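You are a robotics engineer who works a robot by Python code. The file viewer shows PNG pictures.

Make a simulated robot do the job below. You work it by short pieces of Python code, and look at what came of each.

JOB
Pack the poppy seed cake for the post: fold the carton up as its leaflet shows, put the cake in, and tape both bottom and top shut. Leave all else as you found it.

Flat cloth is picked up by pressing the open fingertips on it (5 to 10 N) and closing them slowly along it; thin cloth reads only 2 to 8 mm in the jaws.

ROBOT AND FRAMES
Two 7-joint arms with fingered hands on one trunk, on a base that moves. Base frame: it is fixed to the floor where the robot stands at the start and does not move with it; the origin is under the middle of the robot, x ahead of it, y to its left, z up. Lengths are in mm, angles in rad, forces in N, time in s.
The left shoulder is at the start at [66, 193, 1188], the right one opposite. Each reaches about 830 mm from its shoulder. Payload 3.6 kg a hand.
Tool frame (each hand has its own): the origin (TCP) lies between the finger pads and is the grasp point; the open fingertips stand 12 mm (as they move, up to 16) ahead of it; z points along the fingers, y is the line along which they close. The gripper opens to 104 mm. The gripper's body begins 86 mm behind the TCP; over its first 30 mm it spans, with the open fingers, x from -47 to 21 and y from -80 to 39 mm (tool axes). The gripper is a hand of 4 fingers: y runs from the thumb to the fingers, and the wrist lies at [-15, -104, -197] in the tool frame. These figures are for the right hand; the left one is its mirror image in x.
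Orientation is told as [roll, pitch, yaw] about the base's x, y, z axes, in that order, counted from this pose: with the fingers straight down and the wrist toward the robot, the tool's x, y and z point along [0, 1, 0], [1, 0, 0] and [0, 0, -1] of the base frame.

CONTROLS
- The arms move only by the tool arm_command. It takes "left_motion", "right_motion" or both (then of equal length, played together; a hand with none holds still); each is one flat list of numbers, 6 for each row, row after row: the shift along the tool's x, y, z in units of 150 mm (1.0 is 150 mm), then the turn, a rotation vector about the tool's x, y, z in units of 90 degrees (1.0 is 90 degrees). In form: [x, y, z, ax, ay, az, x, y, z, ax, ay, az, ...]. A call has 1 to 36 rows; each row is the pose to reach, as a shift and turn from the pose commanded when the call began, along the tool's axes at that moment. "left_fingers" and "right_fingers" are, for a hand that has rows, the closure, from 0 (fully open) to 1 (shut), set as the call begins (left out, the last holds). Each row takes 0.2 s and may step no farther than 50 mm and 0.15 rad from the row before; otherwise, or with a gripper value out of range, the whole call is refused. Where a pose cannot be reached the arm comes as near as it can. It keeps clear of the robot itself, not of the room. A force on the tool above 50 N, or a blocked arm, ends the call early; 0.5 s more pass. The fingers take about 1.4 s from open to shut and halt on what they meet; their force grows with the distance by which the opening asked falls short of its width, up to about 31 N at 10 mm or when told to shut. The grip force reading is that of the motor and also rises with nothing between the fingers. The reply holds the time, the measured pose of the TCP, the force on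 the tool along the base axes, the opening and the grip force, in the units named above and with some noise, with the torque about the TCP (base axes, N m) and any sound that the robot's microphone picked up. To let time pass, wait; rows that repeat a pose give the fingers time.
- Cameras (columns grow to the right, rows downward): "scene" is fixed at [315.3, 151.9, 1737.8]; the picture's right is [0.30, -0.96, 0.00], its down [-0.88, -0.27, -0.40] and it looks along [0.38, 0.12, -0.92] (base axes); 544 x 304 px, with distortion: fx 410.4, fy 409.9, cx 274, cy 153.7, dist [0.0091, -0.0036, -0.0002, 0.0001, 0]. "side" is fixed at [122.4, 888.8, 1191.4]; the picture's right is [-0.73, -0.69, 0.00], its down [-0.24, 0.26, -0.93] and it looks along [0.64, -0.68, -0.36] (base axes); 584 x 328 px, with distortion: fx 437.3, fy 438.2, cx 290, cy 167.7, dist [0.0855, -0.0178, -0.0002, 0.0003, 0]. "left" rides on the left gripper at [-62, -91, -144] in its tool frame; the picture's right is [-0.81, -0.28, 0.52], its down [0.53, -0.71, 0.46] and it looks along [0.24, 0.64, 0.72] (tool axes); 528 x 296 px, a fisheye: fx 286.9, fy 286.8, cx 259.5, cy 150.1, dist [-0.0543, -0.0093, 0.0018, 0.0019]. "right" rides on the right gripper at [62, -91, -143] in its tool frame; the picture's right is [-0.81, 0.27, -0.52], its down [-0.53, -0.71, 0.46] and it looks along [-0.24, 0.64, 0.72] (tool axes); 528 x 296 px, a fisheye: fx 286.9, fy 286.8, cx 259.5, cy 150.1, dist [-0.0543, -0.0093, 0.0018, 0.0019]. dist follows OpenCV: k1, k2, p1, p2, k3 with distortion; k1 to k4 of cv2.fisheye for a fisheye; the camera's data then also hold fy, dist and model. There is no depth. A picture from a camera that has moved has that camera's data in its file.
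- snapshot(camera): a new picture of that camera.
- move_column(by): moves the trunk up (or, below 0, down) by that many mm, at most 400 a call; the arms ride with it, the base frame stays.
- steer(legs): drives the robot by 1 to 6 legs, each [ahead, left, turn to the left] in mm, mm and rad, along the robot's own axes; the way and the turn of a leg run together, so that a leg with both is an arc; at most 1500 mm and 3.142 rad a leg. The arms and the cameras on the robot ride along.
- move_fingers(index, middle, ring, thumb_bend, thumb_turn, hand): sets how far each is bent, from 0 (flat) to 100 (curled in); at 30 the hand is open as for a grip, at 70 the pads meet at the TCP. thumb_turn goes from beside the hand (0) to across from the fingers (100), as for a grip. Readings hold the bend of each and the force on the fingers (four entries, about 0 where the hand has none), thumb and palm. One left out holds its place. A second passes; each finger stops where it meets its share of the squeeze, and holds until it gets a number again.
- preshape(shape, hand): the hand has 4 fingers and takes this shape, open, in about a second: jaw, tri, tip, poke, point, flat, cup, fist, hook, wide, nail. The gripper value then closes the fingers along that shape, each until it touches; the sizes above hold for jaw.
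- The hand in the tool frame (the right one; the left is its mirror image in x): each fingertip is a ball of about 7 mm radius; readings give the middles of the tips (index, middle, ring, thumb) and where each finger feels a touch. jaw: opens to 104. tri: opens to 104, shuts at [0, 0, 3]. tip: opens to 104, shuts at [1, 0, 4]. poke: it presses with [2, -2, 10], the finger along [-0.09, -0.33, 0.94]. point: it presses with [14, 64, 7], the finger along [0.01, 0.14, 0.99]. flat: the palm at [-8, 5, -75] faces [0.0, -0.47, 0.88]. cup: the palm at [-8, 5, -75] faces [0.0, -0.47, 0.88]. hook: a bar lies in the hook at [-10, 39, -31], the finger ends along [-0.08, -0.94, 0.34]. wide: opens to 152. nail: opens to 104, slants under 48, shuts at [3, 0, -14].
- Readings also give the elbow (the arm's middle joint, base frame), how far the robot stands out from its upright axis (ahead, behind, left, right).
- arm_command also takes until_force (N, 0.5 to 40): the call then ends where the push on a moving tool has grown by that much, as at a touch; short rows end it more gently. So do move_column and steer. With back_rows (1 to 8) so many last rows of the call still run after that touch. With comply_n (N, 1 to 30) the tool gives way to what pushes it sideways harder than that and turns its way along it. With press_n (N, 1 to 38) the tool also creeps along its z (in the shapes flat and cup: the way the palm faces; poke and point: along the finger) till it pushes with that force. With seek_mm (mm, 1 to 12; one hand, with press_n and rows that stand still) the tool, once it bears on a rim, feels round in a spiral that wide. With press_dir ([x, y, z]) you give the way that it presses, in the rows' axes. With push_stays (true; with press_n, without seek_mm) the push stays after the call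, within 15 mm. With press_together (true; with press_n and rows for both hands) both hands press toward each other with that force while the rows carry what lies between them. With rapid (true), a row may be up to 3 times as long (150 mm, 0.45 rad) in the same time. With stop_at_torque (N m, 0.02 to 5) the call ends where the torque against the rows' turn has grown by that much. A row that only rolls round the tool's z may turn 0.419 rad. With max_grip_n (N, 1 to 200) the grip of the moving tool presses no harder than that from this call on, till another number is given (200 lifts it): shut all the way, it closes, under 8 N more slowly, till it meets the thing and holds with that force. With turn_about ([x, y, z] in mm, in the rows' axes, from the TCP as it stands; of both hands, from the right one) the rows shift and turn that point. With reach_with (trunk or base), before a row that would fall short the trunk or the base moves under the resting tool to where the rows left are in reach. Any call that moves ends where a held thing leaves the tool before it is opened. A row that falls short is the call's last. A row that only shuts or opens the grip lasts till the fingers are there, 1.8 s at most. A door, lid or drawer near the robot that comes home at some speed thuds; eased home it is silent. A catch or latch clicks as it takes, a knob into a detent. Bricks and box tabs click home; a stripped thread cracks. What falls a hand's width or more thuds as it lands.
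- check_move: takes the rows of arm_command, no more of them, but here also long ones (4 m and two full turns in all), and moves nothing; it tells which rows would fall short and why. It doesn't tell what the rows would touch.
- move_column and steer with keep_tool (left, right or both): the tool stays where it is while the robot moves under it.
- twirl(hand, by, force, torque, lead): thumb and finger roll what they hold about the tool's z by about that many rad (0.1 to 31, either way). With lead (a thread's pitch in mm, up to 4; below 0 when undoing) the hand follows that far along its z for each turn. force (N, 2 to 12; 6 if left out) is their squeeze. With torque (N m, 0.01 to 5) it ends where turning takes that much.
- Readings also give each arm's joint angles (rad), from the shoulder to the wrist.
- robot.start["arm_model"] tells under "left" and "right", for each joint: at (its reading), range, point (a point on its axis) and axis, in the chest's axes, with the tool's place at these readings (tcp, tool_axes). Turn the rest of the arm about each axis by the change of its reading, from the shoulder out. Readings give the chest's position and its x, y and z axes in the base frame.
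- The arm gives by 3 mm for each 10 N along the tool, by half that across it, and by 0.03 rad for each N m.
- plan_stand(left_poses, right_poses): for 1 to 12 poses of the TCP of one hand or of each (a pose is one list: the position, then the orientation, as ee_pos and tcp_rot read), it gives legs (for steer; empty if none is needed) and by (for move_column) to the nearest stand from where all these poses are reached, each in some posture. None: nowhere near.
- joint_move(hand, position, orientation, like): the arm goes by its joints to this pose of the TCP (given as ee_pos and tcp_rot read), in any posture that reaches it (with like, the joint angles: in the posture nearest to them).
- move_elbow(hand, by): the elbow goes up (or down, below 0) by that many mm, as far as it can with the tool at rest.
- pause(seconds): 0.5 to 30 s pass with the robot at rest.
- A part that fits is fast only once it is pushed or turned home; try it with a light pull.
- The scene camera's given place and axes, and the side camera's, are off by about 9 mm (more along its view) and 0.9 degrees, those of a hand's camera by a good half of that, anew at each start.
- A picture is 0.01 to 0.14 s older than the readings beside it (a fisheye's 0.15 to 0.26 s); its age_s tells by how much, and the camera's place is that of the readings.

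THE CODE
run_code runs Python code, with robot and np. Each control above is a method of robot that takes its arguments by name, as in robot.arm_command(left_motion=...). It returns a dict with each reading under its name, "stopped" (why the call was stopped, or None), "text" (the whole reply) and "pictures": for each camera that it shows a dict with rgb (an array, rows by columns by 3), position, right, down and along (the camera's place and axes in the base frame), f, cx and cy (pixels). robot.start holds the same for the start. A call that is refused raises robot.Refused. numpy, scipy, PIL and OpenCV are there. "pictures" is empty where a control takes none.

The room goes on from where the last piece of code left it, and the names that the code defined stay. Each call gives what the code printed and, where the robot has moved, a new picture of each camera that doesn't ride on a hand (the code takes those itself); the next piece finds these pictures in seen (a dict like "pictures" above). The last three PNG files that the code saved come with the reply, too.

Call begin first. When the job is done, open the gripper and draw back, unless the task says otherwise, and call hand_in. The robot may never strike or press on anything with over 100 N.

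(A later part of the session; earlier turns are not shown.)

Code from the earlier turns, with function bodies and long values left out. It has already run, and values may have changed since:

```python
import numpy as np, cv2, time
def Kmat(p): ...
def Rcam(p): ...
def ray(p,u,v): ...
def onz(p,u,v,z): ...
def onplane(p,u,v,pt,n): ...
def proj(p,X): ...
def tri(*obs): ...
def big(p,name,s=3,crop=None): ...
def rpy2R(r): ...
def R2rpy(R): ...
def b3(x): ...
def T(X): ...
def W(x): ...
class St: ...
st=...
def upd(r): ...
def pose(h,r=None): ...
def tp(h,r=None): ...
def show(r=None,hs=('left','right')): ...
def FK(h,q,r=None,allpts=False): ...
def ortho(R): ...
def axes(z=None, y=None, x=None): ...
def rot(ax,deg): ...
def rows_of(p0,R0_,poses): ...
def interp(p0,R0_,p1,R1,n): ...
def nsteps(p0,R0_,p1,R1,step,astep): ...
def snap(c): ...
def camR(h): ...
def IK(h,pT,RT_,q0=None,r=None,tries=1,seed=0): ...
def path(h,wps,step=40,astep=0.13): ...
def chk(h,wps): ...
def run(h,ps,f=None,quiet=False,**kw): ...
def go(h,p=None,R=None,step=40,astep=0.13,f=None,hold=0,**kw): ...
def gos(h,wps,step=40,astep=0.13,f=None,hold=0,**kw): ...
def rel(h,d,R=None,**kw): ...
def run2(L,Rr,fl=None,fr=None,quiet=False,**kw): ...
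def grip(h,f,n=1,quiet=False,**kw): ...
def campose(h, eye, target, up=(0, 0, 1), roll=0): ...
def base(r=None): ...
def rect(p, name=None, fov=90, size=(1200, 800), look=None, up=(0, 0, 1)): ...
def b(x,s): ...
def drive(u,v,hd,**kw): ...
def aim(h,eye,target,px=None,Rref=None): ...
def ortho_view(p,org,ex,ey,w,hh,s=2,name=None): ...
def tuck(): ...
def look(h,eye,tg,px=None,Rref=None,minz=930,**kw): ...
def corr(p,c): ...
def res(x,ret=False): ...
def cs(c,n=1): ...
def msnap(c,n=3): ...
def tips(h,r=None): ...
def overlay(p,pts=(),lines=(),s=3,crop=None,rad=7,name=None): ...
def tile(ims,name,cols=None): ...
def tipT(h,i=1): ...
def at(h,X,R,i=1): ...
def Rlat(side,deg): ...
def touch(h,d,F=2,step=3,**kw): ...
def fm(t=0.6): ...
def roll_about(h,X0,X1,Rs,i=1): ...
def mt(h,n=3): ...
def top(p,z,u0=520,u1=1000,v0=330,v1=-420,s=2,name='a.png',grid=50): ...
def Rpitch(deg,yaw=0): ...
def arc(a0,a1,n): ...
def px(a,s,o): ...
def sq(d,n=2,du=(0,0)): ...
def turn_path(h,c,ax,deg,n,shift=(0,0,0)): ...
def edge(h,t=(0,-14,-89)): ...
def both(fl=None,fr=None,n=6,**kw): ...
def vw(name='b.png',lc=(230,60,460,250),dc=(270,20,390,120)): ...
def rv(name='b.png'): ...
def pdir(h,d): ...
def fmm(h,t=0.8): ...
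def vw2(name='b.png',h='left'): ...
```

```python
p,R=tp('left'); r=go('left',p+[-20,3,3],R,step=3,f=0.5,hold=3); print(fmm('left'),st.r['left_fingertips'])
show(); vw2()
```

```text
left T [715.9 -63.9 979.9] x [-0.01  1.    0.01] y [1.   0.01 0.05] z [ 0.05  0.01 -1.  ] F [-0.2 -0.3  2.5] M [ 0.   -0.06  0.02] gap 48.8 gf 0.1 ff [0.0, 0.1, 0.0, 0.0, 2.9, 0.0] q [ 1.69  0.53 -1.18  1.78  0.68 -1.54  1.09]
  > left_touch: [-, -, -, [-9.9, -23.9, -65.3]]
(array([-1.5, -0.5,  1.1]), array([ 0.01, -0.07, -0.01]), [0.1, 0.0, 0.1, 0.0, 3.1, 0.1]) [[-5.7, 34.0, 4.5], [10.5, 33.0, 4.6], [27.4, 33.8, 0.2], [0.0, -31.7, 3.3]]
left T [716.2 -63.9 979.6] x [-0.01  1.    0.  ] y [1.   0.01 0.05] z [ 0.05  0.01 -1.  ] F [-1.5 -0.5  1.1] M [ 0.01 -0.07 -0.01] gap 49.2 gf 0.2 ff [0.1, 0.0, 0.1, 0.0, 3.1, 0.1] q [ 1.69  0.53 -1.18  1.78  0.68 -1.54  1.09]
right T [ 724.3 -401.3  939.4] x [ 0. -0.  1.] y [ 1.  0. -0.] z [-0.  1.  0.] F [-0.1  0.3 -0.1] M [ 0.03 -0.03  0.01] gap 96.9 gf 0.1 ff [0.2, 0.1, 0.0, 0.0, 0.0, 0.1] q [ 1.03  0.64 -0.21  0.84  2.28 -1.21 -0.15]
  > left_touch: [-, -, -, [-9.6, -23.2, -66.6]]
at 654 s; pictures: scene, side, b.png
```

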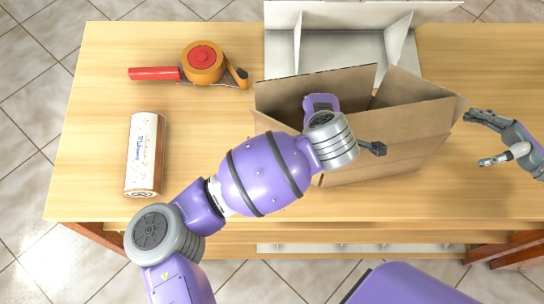

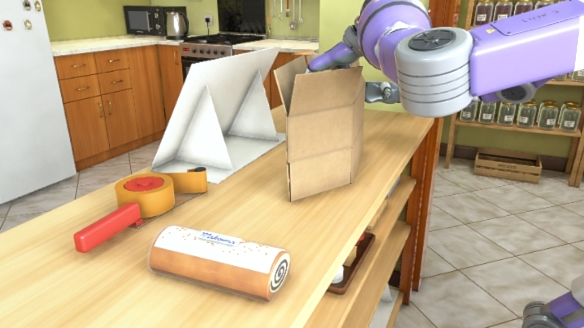

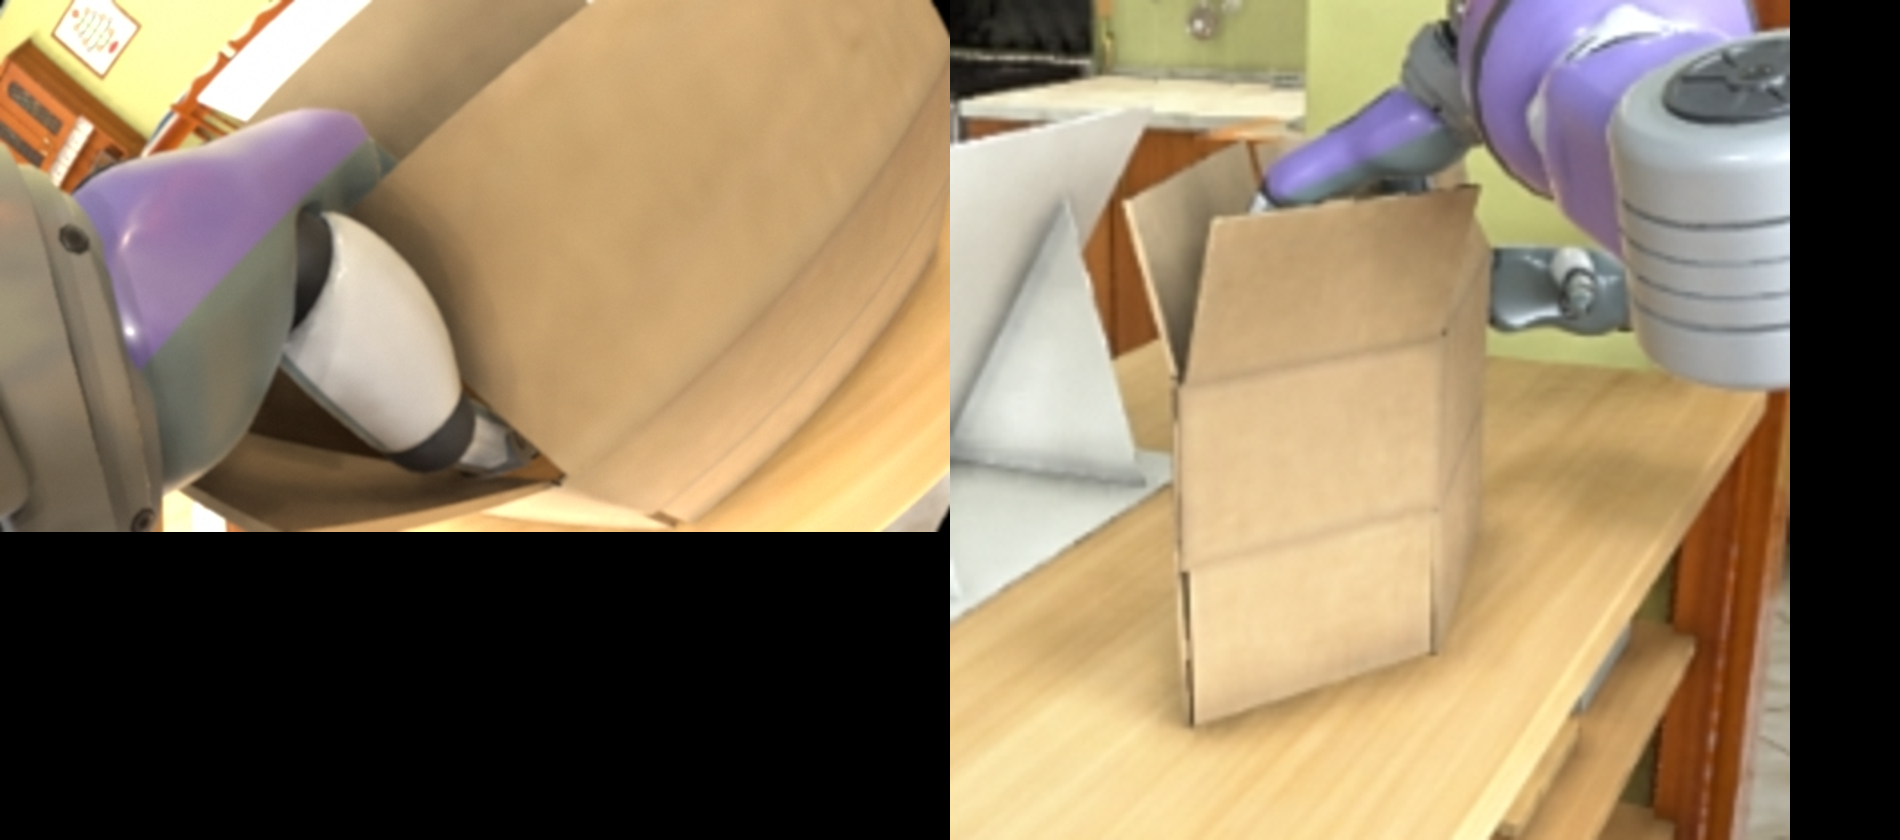

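```python
p,R=tp('left'); r=go('left',p+[0,10,0],R,step=2,f=0.95,hold=3,max_grip_n=6)
r=rel('left',[0,6,110],step=8,until_force=4)
go('left',[660,220,1130],Rpitch(20),quiet=True)
Sx=cs('scene',2); Dx=cs('side',2); tile([overlay(Sx,s=4,crop=(240,40,490,230)),overlay(Dx,s=4,crop=(230,20,440,230))],'b.png',2)
```

```text
left T [716.9 -53.8 979.8] x [-0.01  1.    0.01] y [1.   0.01 0.05] z [ 0.05  0.01 -1.  ] F [-0.5 -0.   0.9] M [-0.01 -0.03  0.  ] gap 11.7 gf 6.0 ff [0.0, 0.1, 0.0, 0.1, 0.2, 0.1] q [ 1.68  0.56 -1.17  1.79  0.69 -1.52  1.08]
left T [ 715.7  -48.8 1089.6] x [-0.  1.  0.] y [1.   0.   0.05] z [ 0.05  0.01 -1.  ] F [ 0.5 -0.3  1.3] M [0.01 0.02 0.01] gap 5.1 gf 0.2 ff [0.1, 0.0, 0.1, 0.0, 0.0, 0.0] q [ 1.87  0.52 -1.05  1.75  0.86 -1.69  0.99]
at 667 s; pictures: scene, side, b.png
```

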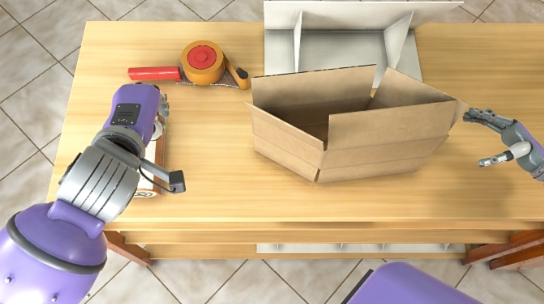

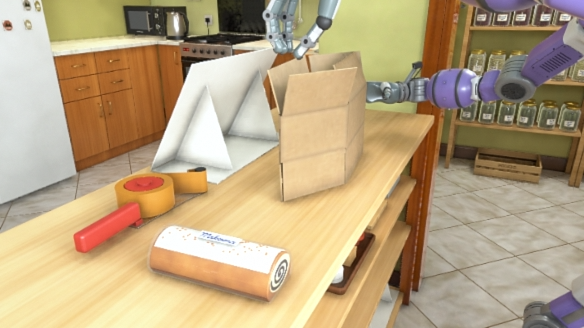

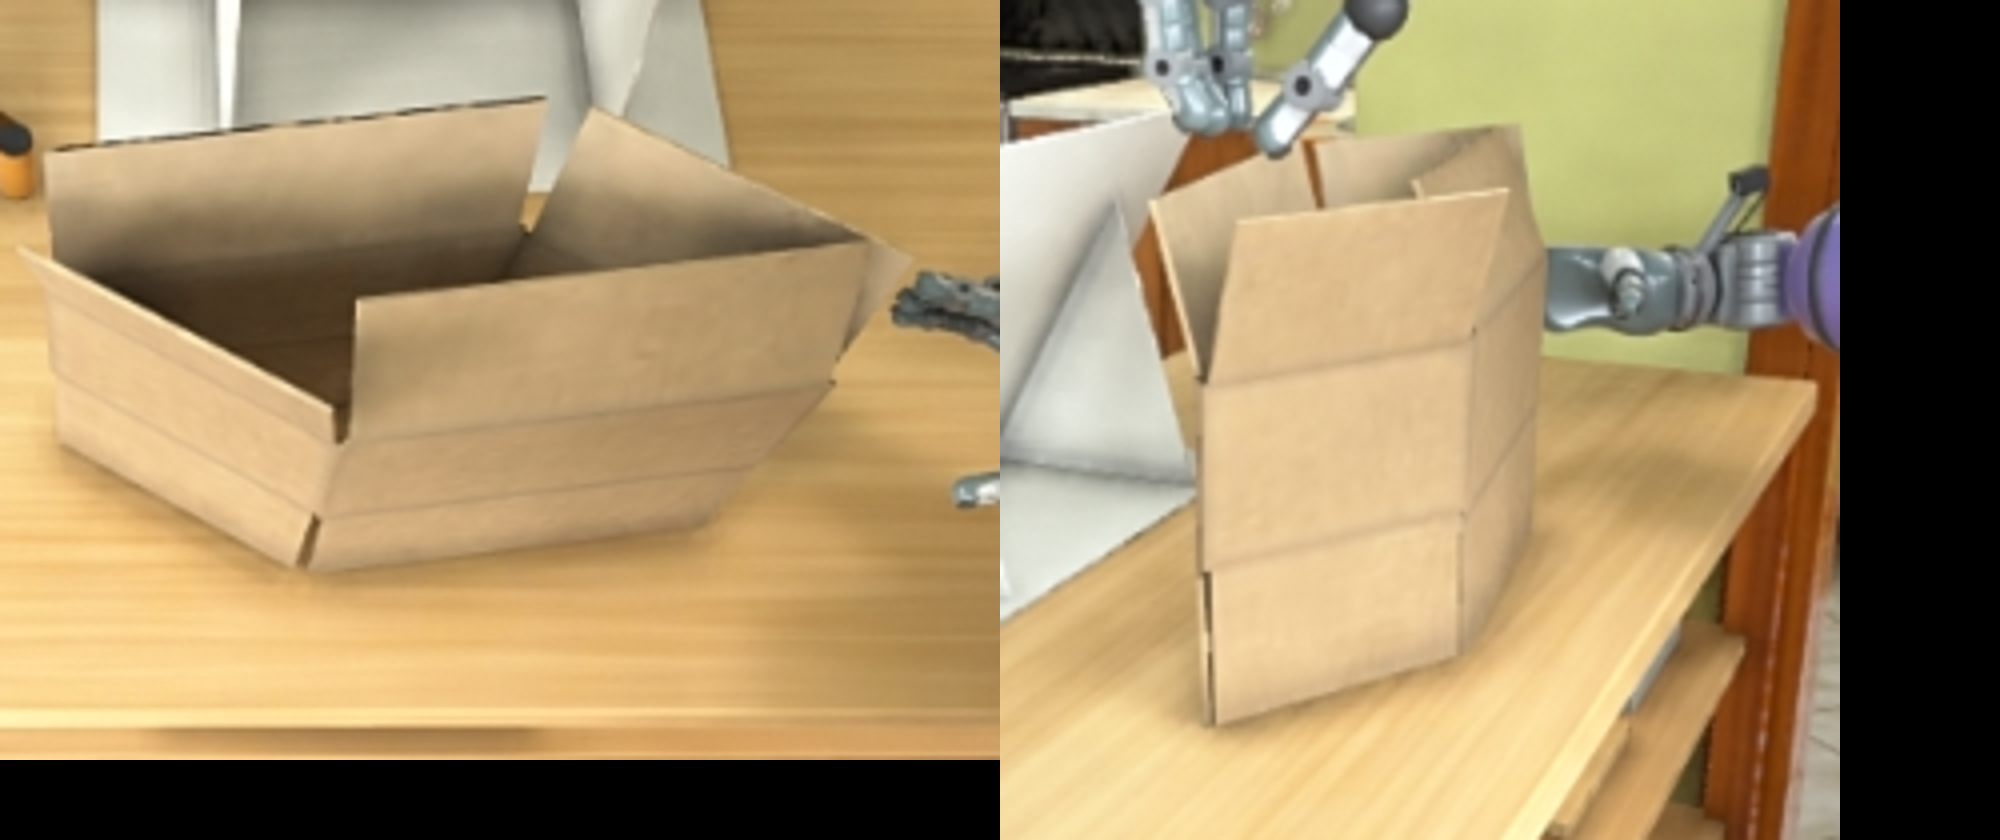

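```python
P={k:T(onz(Sx,*px(a,4,(240,40)),987)) for k,a in dict(B=(340,440),C=(835,383),D=(527,232),A=(48,292)).items()}
for k in P: print(k,P[k])
print(T(tri((Sx,*px((340,440),4,(240,40))),(Dx,*px((473,330),4,(230,20))))[0]), T(onz(Dx,*px((204,380),4,(230,20)),987)))
print(np.linalg.norm(P['B']-P['C']),np.linalg.norm(P['D']-P['C']),np.degrees(np.arccos((P['B']-P['C'])@(P['D']-P['C'])/np.linalg.norm(P['B']-P['C'])/np.linalg.norm(P['D']-P['C']))))
rel('right',[0,-40,0],quiet=True)
for h in ('left','right'):
    upd(robot.preshape(shape='flat',hand=h))
upd(robot.pause(seconds=1)); print(st.r['left_fingertips'],st.r['right_fingertips'])
Sx=cs('scene',2); Dx=cs('side',2); tile([overlay(Sx,s=6,crop=(420,80,544,200)),overlay(Dx,s=6,crop=(340,40,480,150))],'b.png',2)
```

```text
B [669.847 -69.243 987.   ]
C [ 704.398 -318.876  987.   ]
D [ 789.447 -171.676  987.   ]
A [750.19   76.341 987.   ]
[667.981 -69.132 988.81 ] [751.188  79.042 987.   ]
252.01258244277247 170.00326322643403 37.8984525563195
[[-12.4, 95.4, -24.7], [9.5, 106.1, -19.8], [31.7, 97.4, -23.9], [-40.8, 56.0, -47.0]] [[11.8, 96.4, -23.3], [-11.5, 105.7, -19.3], [-32.7, 97.1, -24.2], [42.5, 56.3, -47.9]]
at 673 s; pictures: scene, side, b.png
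```

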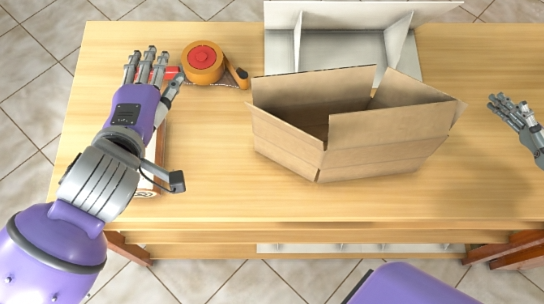

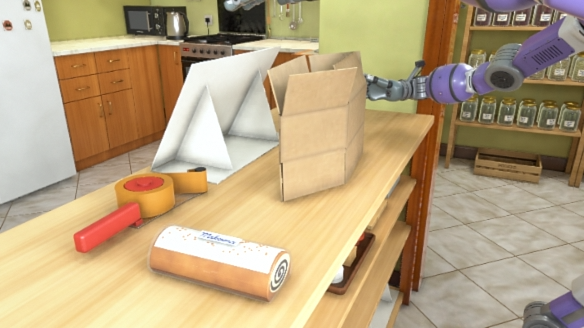

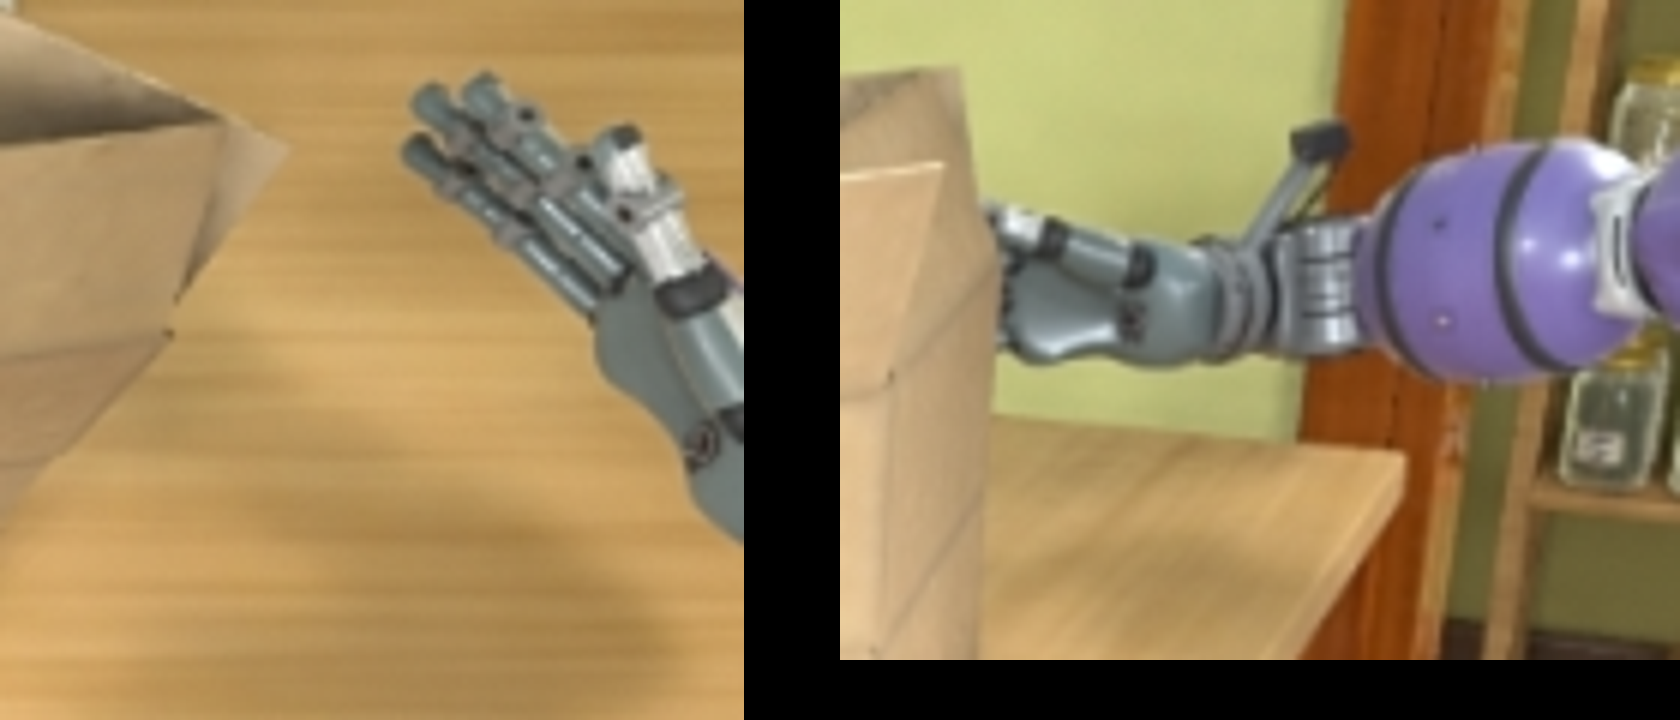

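```python
def palmR(h,ang):
    # ang: direction of the line from the right palm to the left palm, degrees from +v toward +u
    a=np.radians(ang); d=np.array([np.sin(a),np.cos(a),0]); f=np.array([np.cos(a),-np.sin(a),0]); n=d if h=='right' else -d
    return axes(z=0.882*n+0.471*f,y=-0.471*n+0.882*f)
def palm(h,X,ang,t=(0,18,-66)): return at(h,X,palmR(h,ang),t)
def diag(c,dist,ang,z=950):
    a=np.radians(ang); d=np.array([np.sin(a),np.cos(a),0]); c=np.array([c[0],c[1],z]); return c+d*dist/2,c-d*dist/2
A_,C_=diag((727.5,-120.5),450,6.8)
wl=[palm('left',A_+[0,30,130],6.8),palm('left',A_,6.8)]; wr=[palm('right',C_,6.8)]
A2,C2=diag((750,-125),280,25)
print(chk('left',wl+[palm('left',A2,20)]),chk('right',wr+[palm('right',C2,20)]))
gos('right',wr); gos('left',wl,step=25); print(T(st.r['left_elbow']))
Sx=cs('scene',2); overlay(Sx,s=3.5,name='b.png')
```

```text
['every row is in reach'] ['every row is in reach']
right T [ 724.9 -279.8  948.1] x [-0. -0.  1.] y [ 0.82 -0.58  0.  ] z [0.58 0.82 0.  ] F [ 0.2 -1.4  0.2] M [0.02 0.02 0.05] gap 0.0 gf 0.1 ff [0.0, 0.0, 0.0, 0.0, 0.0, 0.0] q [ 0.75  0.79 -0.69  1.78  2.17  0.32  0.2 ]
left T [761.3  34.3 950.3] x [-0. -0. -1.] y [ 0.93  0.36 -0.  ] z [ 0.36 -0.93  0.  ] F [-0.8  0.5 -0.7] M [-0.03 -0.02 -0.05] gap 96.0 gf 0.1 ff [0.0, 0.0, 0.0, 0.0, 0.0, 0.0] q [ 0.78  0.55 -0.28  1.46  2.   -0.38  0.19]
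[301.306 213.983 940.6  ]
at 679 s; pictures: scene, side, b.png
```

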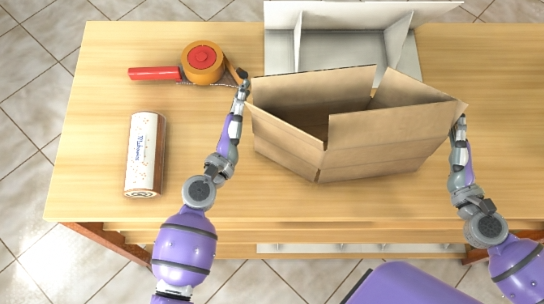

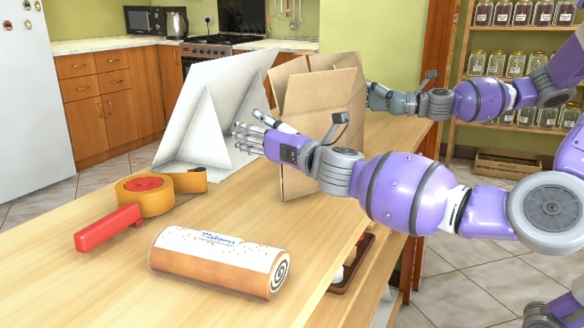

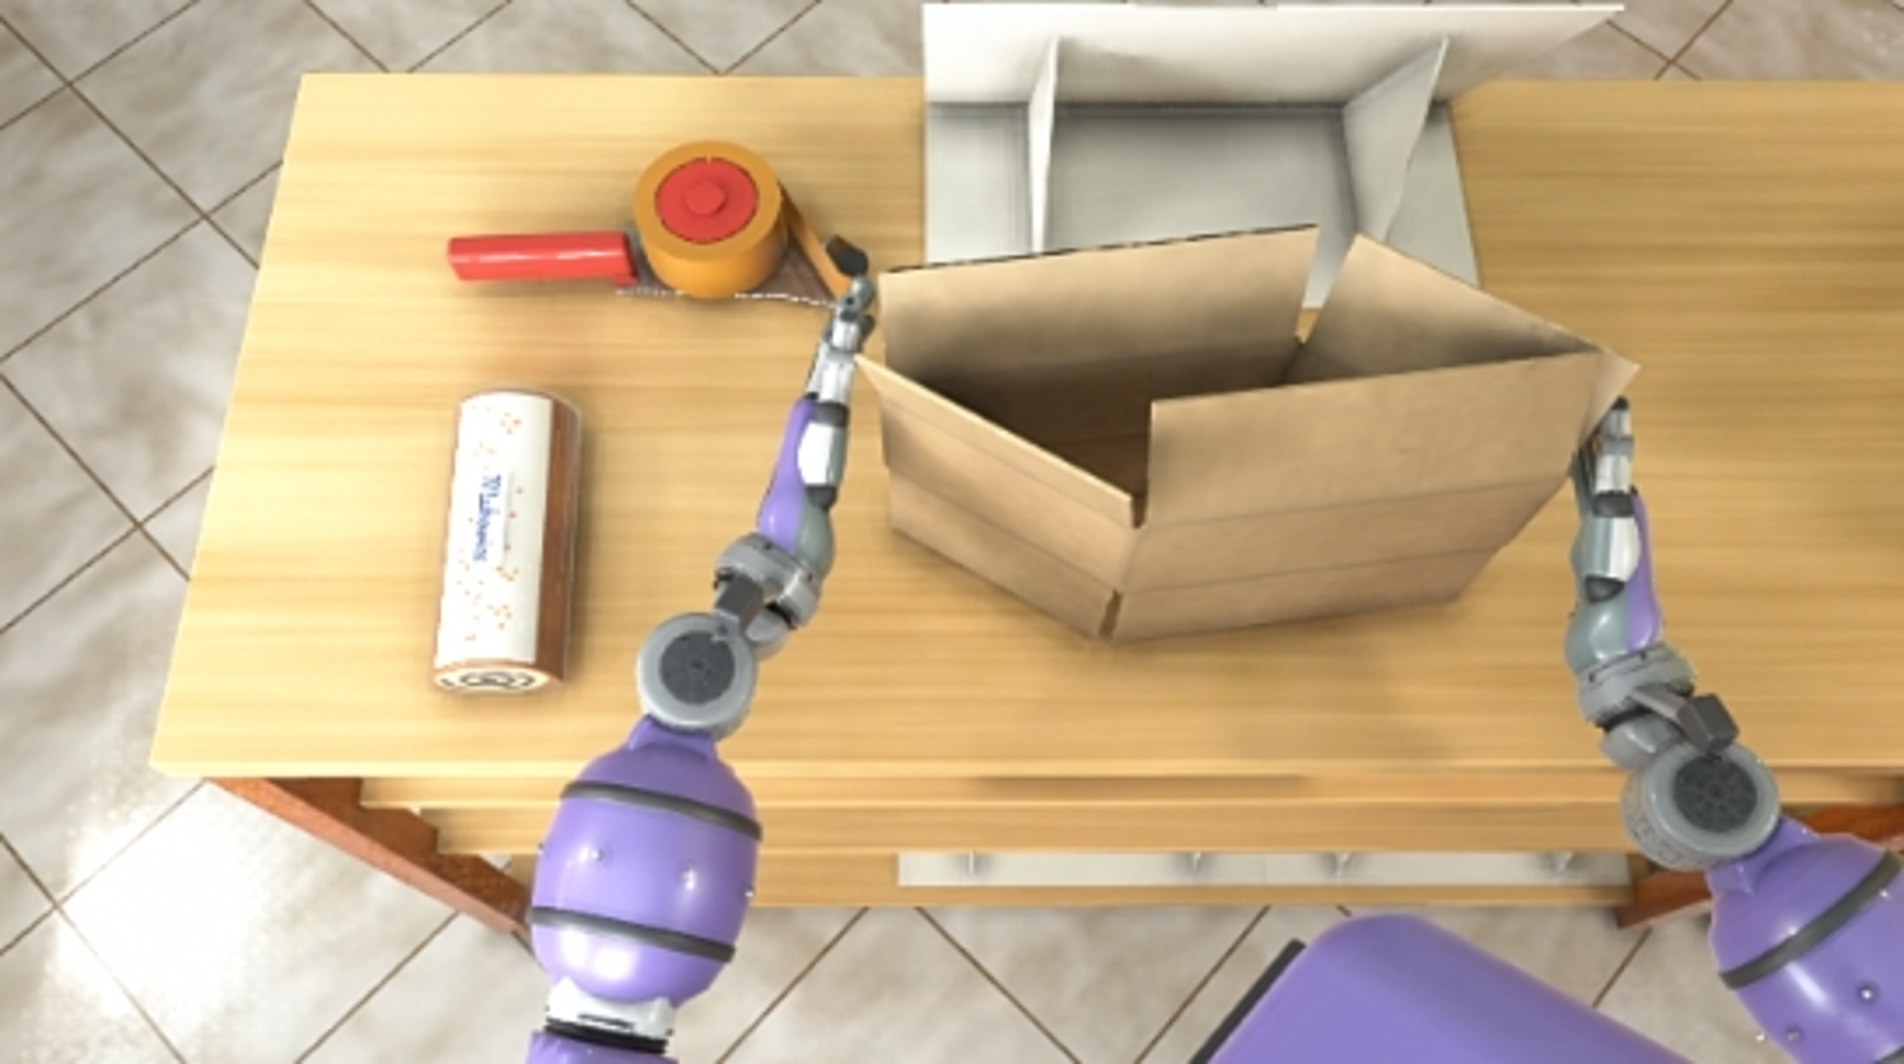

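```python
def squeeze(c,dist,ang,pang=None,step=5,F=18,z=950):
    A_,C_=diag(c,dist,ang,z); pang=ang if pang is None else pang
    wl=palm('left',A_,pang);wr=palm('right',C_,pang)
    n=max(nsteps(*tp('left'),*wl,step,0.04),nsteps(*tp('right'),*wr,step,0.04))
    r=run2(path('left',[wl+(n,)]),path('right',[wr+(n,)]),quiet=True,until_force=F); f=fm(); print(dist,f,st.r['left_finger forces'],st.r['right_finger forces'],r['stopped']); return r
r=squeeze((727.5,-120.5),402,6.8)
r=squeeze((732,-121),388,7.5)
if not r['stopped']: r=squeeze((738,-122),365,10)
Sx=cs('scene',2); overlay(Sx,s=3.5,name='b.png')
```

```text
402 (array([ 0. ,  1.1, -0.3]), array([ 0.2, -1.6,  0.7])) [0.0, 0.0, 0.0, 0.1, 1.5, 0.0] [0.0, 0.0, 0.0, 0.1, 1.4, 0.0] None
388 (array([ 0.4,  1.3, -0.6]), array([-0.9, -2.3,  0.1])) [0.0, 0.1, 0.0, 0.0, 2.0, 0.0] [0.0, 0.0, 0.1, 0.0, 2.4, 0.0] None
365 (array([-0.7,  2.6, -0.1]), array([-1.5, -1.9, -0.7])) [0.0, 0.0, 0.0, 0.1, 2.0, 0.0] [0.0, 0.0, 0.0, 0.1, 1.9, 0.1] None
at 685 s; pictures: scene, side, b.png
```

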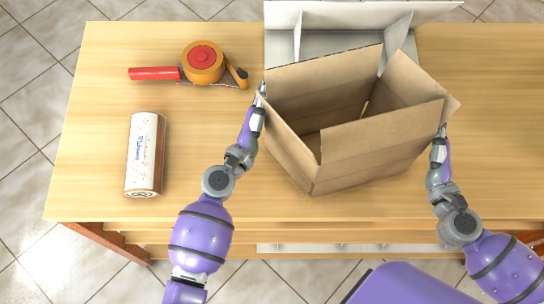

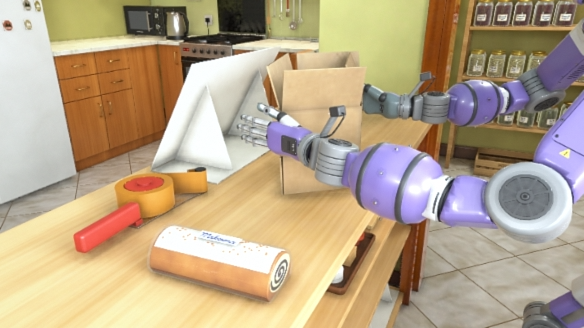

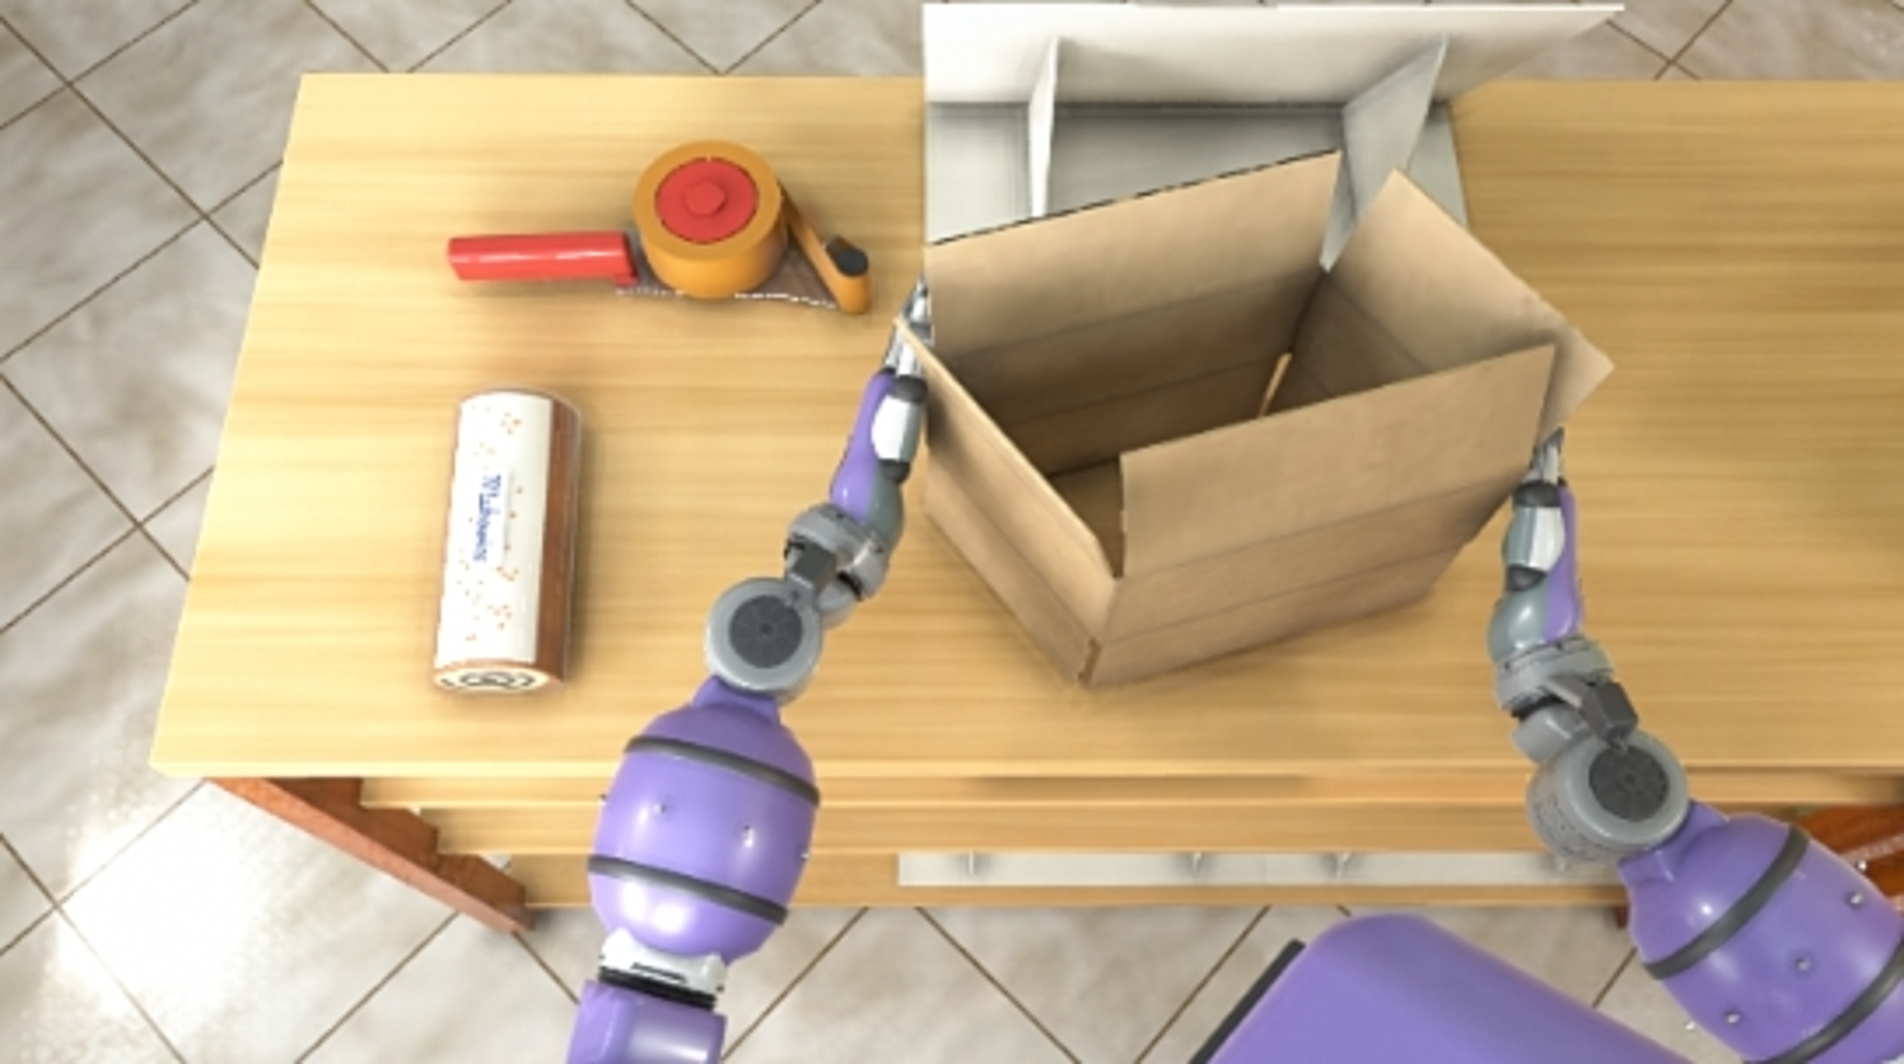

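```python
import inspect
show()
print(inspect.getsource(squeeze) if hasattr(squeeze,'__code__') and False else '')
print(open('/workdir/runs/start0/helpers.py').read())
```

```text
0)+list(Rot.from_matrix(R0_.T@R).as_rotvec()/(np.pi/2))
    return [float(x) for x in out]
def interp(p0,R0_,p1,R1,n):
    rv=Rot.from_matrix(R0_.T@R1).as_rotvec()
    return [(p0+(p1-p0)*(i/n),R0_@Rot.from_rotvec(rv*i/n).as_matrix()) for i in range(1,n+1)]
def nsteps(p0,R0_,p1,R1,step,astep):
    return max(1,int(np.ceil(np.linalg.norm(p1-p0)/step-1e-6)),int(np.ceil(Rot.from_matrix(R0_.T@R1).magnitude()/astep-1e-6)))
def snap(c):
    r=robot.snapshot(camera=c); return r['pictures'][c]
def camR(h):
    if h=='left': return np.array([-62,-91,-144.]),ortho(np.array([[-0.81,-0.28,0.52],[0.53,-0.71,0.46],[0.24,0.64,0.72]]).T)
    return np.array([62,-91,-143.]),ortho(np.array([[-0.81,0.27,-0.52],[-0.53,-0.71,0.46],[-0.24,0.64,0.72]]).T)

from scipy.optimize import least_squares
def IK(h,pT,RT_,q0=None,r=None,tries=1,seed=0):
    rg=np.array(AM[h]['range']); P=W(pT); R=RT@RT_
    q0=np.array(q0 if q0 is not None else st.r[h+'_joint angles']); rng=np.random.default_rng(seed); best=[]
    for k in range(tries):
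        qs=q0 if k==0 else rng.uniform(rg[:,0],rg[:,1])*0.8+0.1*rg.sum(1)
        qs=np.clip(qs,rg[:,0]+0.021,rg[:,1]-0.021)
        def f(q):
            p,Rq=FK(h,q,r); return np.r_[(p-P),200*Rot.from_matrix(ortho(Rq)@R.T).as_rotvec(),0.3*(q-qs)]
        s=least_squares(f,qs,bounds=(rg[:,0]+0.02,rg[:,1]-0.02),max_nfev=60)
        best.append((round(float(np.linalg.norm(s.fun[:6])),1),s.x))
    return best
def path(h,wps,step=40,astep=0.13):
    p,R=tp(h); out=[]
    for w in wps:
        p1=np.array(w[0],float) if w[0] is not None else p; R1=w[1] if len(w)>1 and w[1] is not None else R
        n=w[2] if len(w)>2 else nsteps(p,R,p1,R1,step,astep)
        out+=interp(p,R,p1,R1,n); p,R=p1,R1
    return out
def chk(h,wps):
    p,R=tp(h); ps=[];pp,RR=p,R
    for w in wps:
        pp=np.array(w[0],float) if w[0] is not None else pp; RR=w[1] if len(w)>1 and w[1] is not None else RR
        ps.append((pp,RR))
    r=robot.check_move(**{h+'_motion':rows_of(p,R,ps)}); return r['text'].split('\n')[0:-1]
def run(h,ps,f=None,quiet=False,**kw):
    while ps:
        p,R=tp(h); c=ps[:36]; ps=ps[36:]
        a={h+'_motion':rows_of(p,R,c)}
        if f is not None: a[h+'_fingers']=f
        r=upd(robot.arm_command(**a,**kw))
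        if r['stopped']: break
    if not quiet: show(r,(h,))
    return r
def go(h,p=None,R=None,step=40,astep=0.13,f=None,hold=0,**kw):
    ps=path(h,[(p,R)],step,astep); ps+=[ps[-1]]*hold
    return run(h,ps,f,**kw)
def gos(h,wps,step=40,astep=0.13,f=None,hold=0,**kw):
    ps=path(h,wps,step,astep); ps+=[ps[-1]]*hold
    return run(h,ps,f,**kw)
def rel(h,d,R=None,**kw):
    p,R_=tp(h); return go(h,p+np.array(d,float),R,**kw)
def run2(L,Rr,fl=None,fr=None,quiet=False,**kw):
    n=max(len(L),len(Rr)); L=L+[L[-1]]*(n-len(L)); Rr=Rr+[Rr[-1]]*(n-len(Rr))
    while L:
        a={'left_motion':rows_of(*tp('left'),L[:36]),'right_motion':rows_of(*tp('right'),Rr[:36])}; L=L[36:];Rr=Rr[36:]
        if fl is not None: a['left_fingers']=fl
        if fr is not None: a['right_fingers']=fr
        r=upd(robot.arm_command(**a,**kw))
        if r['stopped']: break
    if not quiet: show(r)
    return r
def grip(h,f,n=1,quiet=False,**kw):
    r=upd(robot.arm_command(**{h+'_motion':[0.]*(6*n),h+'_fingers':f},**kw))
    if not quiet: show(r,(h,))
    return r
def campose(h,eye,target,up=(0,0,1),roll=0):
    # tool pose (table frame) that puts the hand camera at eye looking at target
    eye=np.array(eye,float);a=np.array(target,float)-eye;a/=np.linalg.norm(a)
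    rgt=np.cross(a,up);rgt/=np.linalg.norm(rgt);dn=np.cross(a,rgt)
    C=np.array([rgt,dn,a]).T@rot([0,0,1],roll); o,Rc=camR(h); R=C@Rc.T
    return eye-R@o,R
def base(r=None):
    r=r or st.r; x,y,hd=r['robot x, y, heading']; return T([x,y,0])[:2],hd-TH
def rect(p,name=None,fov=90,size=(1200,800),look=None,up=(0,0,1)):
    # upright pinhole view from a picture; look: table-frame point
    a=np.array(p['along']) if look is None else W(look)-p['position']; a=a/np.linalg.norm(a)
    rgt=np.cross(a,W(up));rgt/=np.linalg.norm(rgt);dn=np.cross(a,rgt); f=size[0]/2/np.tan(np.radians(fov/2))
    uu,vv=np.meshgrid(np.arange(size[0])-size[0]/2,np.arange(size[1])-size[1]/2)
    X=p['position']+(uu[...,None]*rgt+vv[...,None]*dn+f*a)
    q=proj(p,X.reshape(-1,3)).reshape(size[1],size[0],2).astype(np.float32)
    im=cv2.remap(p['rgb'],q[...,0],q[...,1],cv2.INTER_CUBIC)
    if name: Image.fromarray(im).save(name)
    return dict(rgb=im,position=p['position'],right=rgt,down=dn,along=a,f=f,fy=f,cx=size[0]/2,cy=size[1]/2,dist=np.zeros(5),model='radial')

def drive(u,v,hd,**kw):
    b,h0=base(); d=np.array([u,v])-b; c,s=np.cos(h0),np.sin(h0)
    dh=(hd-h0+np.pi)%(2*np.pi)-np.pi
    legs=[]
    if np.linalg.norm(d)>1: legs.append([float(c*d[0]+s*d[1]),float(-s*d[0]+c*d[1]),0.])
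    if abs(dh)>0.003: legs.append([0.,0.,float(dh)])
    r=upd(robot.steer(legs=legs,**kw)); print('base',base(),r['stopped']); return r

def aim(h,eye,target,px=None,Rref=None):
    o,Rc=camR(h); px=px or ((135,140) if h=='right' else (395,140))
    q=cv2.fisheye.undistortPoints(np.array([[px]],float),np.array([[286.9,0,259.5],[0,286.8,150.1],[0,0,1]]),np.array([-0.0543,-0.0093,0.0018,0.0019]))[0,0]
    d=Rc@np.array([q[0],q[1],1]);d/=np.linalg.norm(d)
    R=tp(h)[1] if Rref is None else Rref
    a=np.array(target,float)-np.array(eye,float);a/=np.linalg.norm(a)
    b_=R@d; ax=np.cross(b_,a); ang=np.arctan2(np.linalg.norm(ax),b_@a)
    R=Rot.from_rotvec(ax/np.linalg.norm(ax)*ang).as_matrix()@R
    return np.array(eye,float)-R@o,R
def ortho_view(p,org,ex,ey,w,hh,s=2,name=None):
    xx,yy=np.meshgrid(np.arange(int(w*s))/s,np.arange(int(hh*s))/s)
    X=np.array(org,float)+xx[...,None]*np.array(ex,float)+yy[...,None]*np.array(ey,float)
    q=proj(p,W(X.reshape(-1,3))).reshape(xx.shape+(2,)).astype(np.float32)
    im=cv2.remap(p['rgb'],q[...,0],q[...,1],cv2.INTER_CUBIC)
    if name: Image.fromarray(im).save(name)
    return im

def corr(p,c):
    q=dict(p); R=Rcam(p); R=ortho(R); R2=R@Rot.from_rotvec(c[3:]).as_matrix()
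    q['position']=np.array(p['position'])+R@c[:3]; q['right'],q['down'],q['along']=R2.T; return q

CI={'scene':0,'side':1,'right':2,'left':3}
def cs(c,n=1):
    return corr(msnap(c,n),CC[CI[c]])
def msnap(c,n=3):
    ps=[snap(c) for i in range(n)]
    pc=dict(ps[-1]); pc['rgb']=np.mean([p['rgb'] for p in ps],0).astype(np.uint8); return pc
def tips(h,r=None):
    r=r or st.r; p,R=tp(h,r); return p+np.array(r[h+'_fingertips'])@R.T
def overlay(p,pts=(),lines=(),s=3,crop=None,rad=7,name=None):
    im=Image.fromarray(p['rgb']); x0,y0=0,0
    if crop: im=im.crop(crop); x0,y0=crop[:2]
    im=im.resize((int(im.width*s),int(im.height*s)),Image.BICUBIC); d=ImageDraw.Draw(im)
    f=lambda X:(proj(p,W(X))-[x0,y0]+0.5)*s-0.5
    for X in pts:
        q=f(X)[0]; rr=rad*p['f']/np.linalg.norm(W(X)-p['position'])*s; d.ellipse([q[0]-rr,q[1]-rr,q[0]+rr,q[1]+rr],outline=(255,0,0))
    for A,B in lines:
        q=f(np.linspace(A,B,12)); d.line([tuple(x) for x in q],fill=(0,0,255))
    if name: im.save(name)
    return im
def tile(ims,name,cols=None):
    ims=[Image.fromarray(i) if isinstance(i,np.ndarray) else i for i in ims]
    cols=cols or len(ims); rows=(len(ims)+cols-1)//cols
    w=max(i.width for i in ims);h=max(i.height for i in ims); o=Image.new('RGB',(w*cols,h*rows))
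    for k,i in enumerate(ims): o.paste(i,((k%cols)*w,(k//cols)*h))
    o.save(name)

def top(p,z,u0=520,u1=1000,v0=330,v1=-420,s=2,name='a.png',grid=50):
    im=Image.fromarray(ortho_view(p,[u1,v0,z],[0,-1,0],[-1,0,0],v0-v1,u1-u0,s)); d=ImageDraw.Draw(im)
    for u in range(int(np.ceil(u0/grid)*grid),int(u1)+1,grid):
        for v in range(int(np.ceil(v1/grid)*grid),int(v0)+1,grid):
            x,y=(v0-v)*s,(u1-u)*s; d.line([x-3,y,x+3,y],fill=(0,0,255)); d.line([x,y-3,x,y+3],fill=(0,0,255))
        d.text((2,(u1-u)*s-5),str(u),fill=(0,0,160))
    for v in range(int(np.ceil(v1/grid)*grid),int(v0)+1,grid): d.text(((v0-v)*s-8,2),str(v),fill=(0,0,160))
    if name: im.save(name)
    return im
at 685 s; pictures: none, as the robot has not moved
```

```python
show()
ps_=cs('scene',3); pd_=cs('side',3)
overlay(ps_,s=3,name='a.png'); overlay(pd_,s=3,name='b.png')
tile([overlay(cs('left'),s=1.8),overlay(cs('right'),s=1.8)],'c.png')
```

```text
left T [774.5 -10.7 948.8] x [ 0.  0. -1.] y [0.95 0.31 0.  ] z [ 0.31 -0.95 -0.  ] F [-0.7  2.6 -0.1] M [-0.07 -0.01 -0.03] gap 96.0 gf 0.0 ff [0.0, 0.0, 0.0, 0.1, 2.0, 0.0] q [ 0.86  0.49 -0.37  1.4   1.98 -0.37  0.18]
right T [ 733.2 -239.4  949.2] x [0.01 0.   1.  ] y [ 0.78 -0.62 -0.  ] z [ 0.62  0.78 -0.01] F [-1.5 -1.9 -0.7] M [0.07 0.01 0.03] gap 0.0 gf 0.1 ff [0.0, 0.0, 0.0, 0.1, 1.9, 0.1] q [ 0.85  0.71 -0.82  1.8   2.29  0.5   0.04]
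  > left_touch: [-, -, -, [-29.3, 14.6, -62.0]]
  > right_touch: [-, -, -, [29.6, 16.6, -59.9]]
at 685 s; pictures: a.png, b.png, c.png
```

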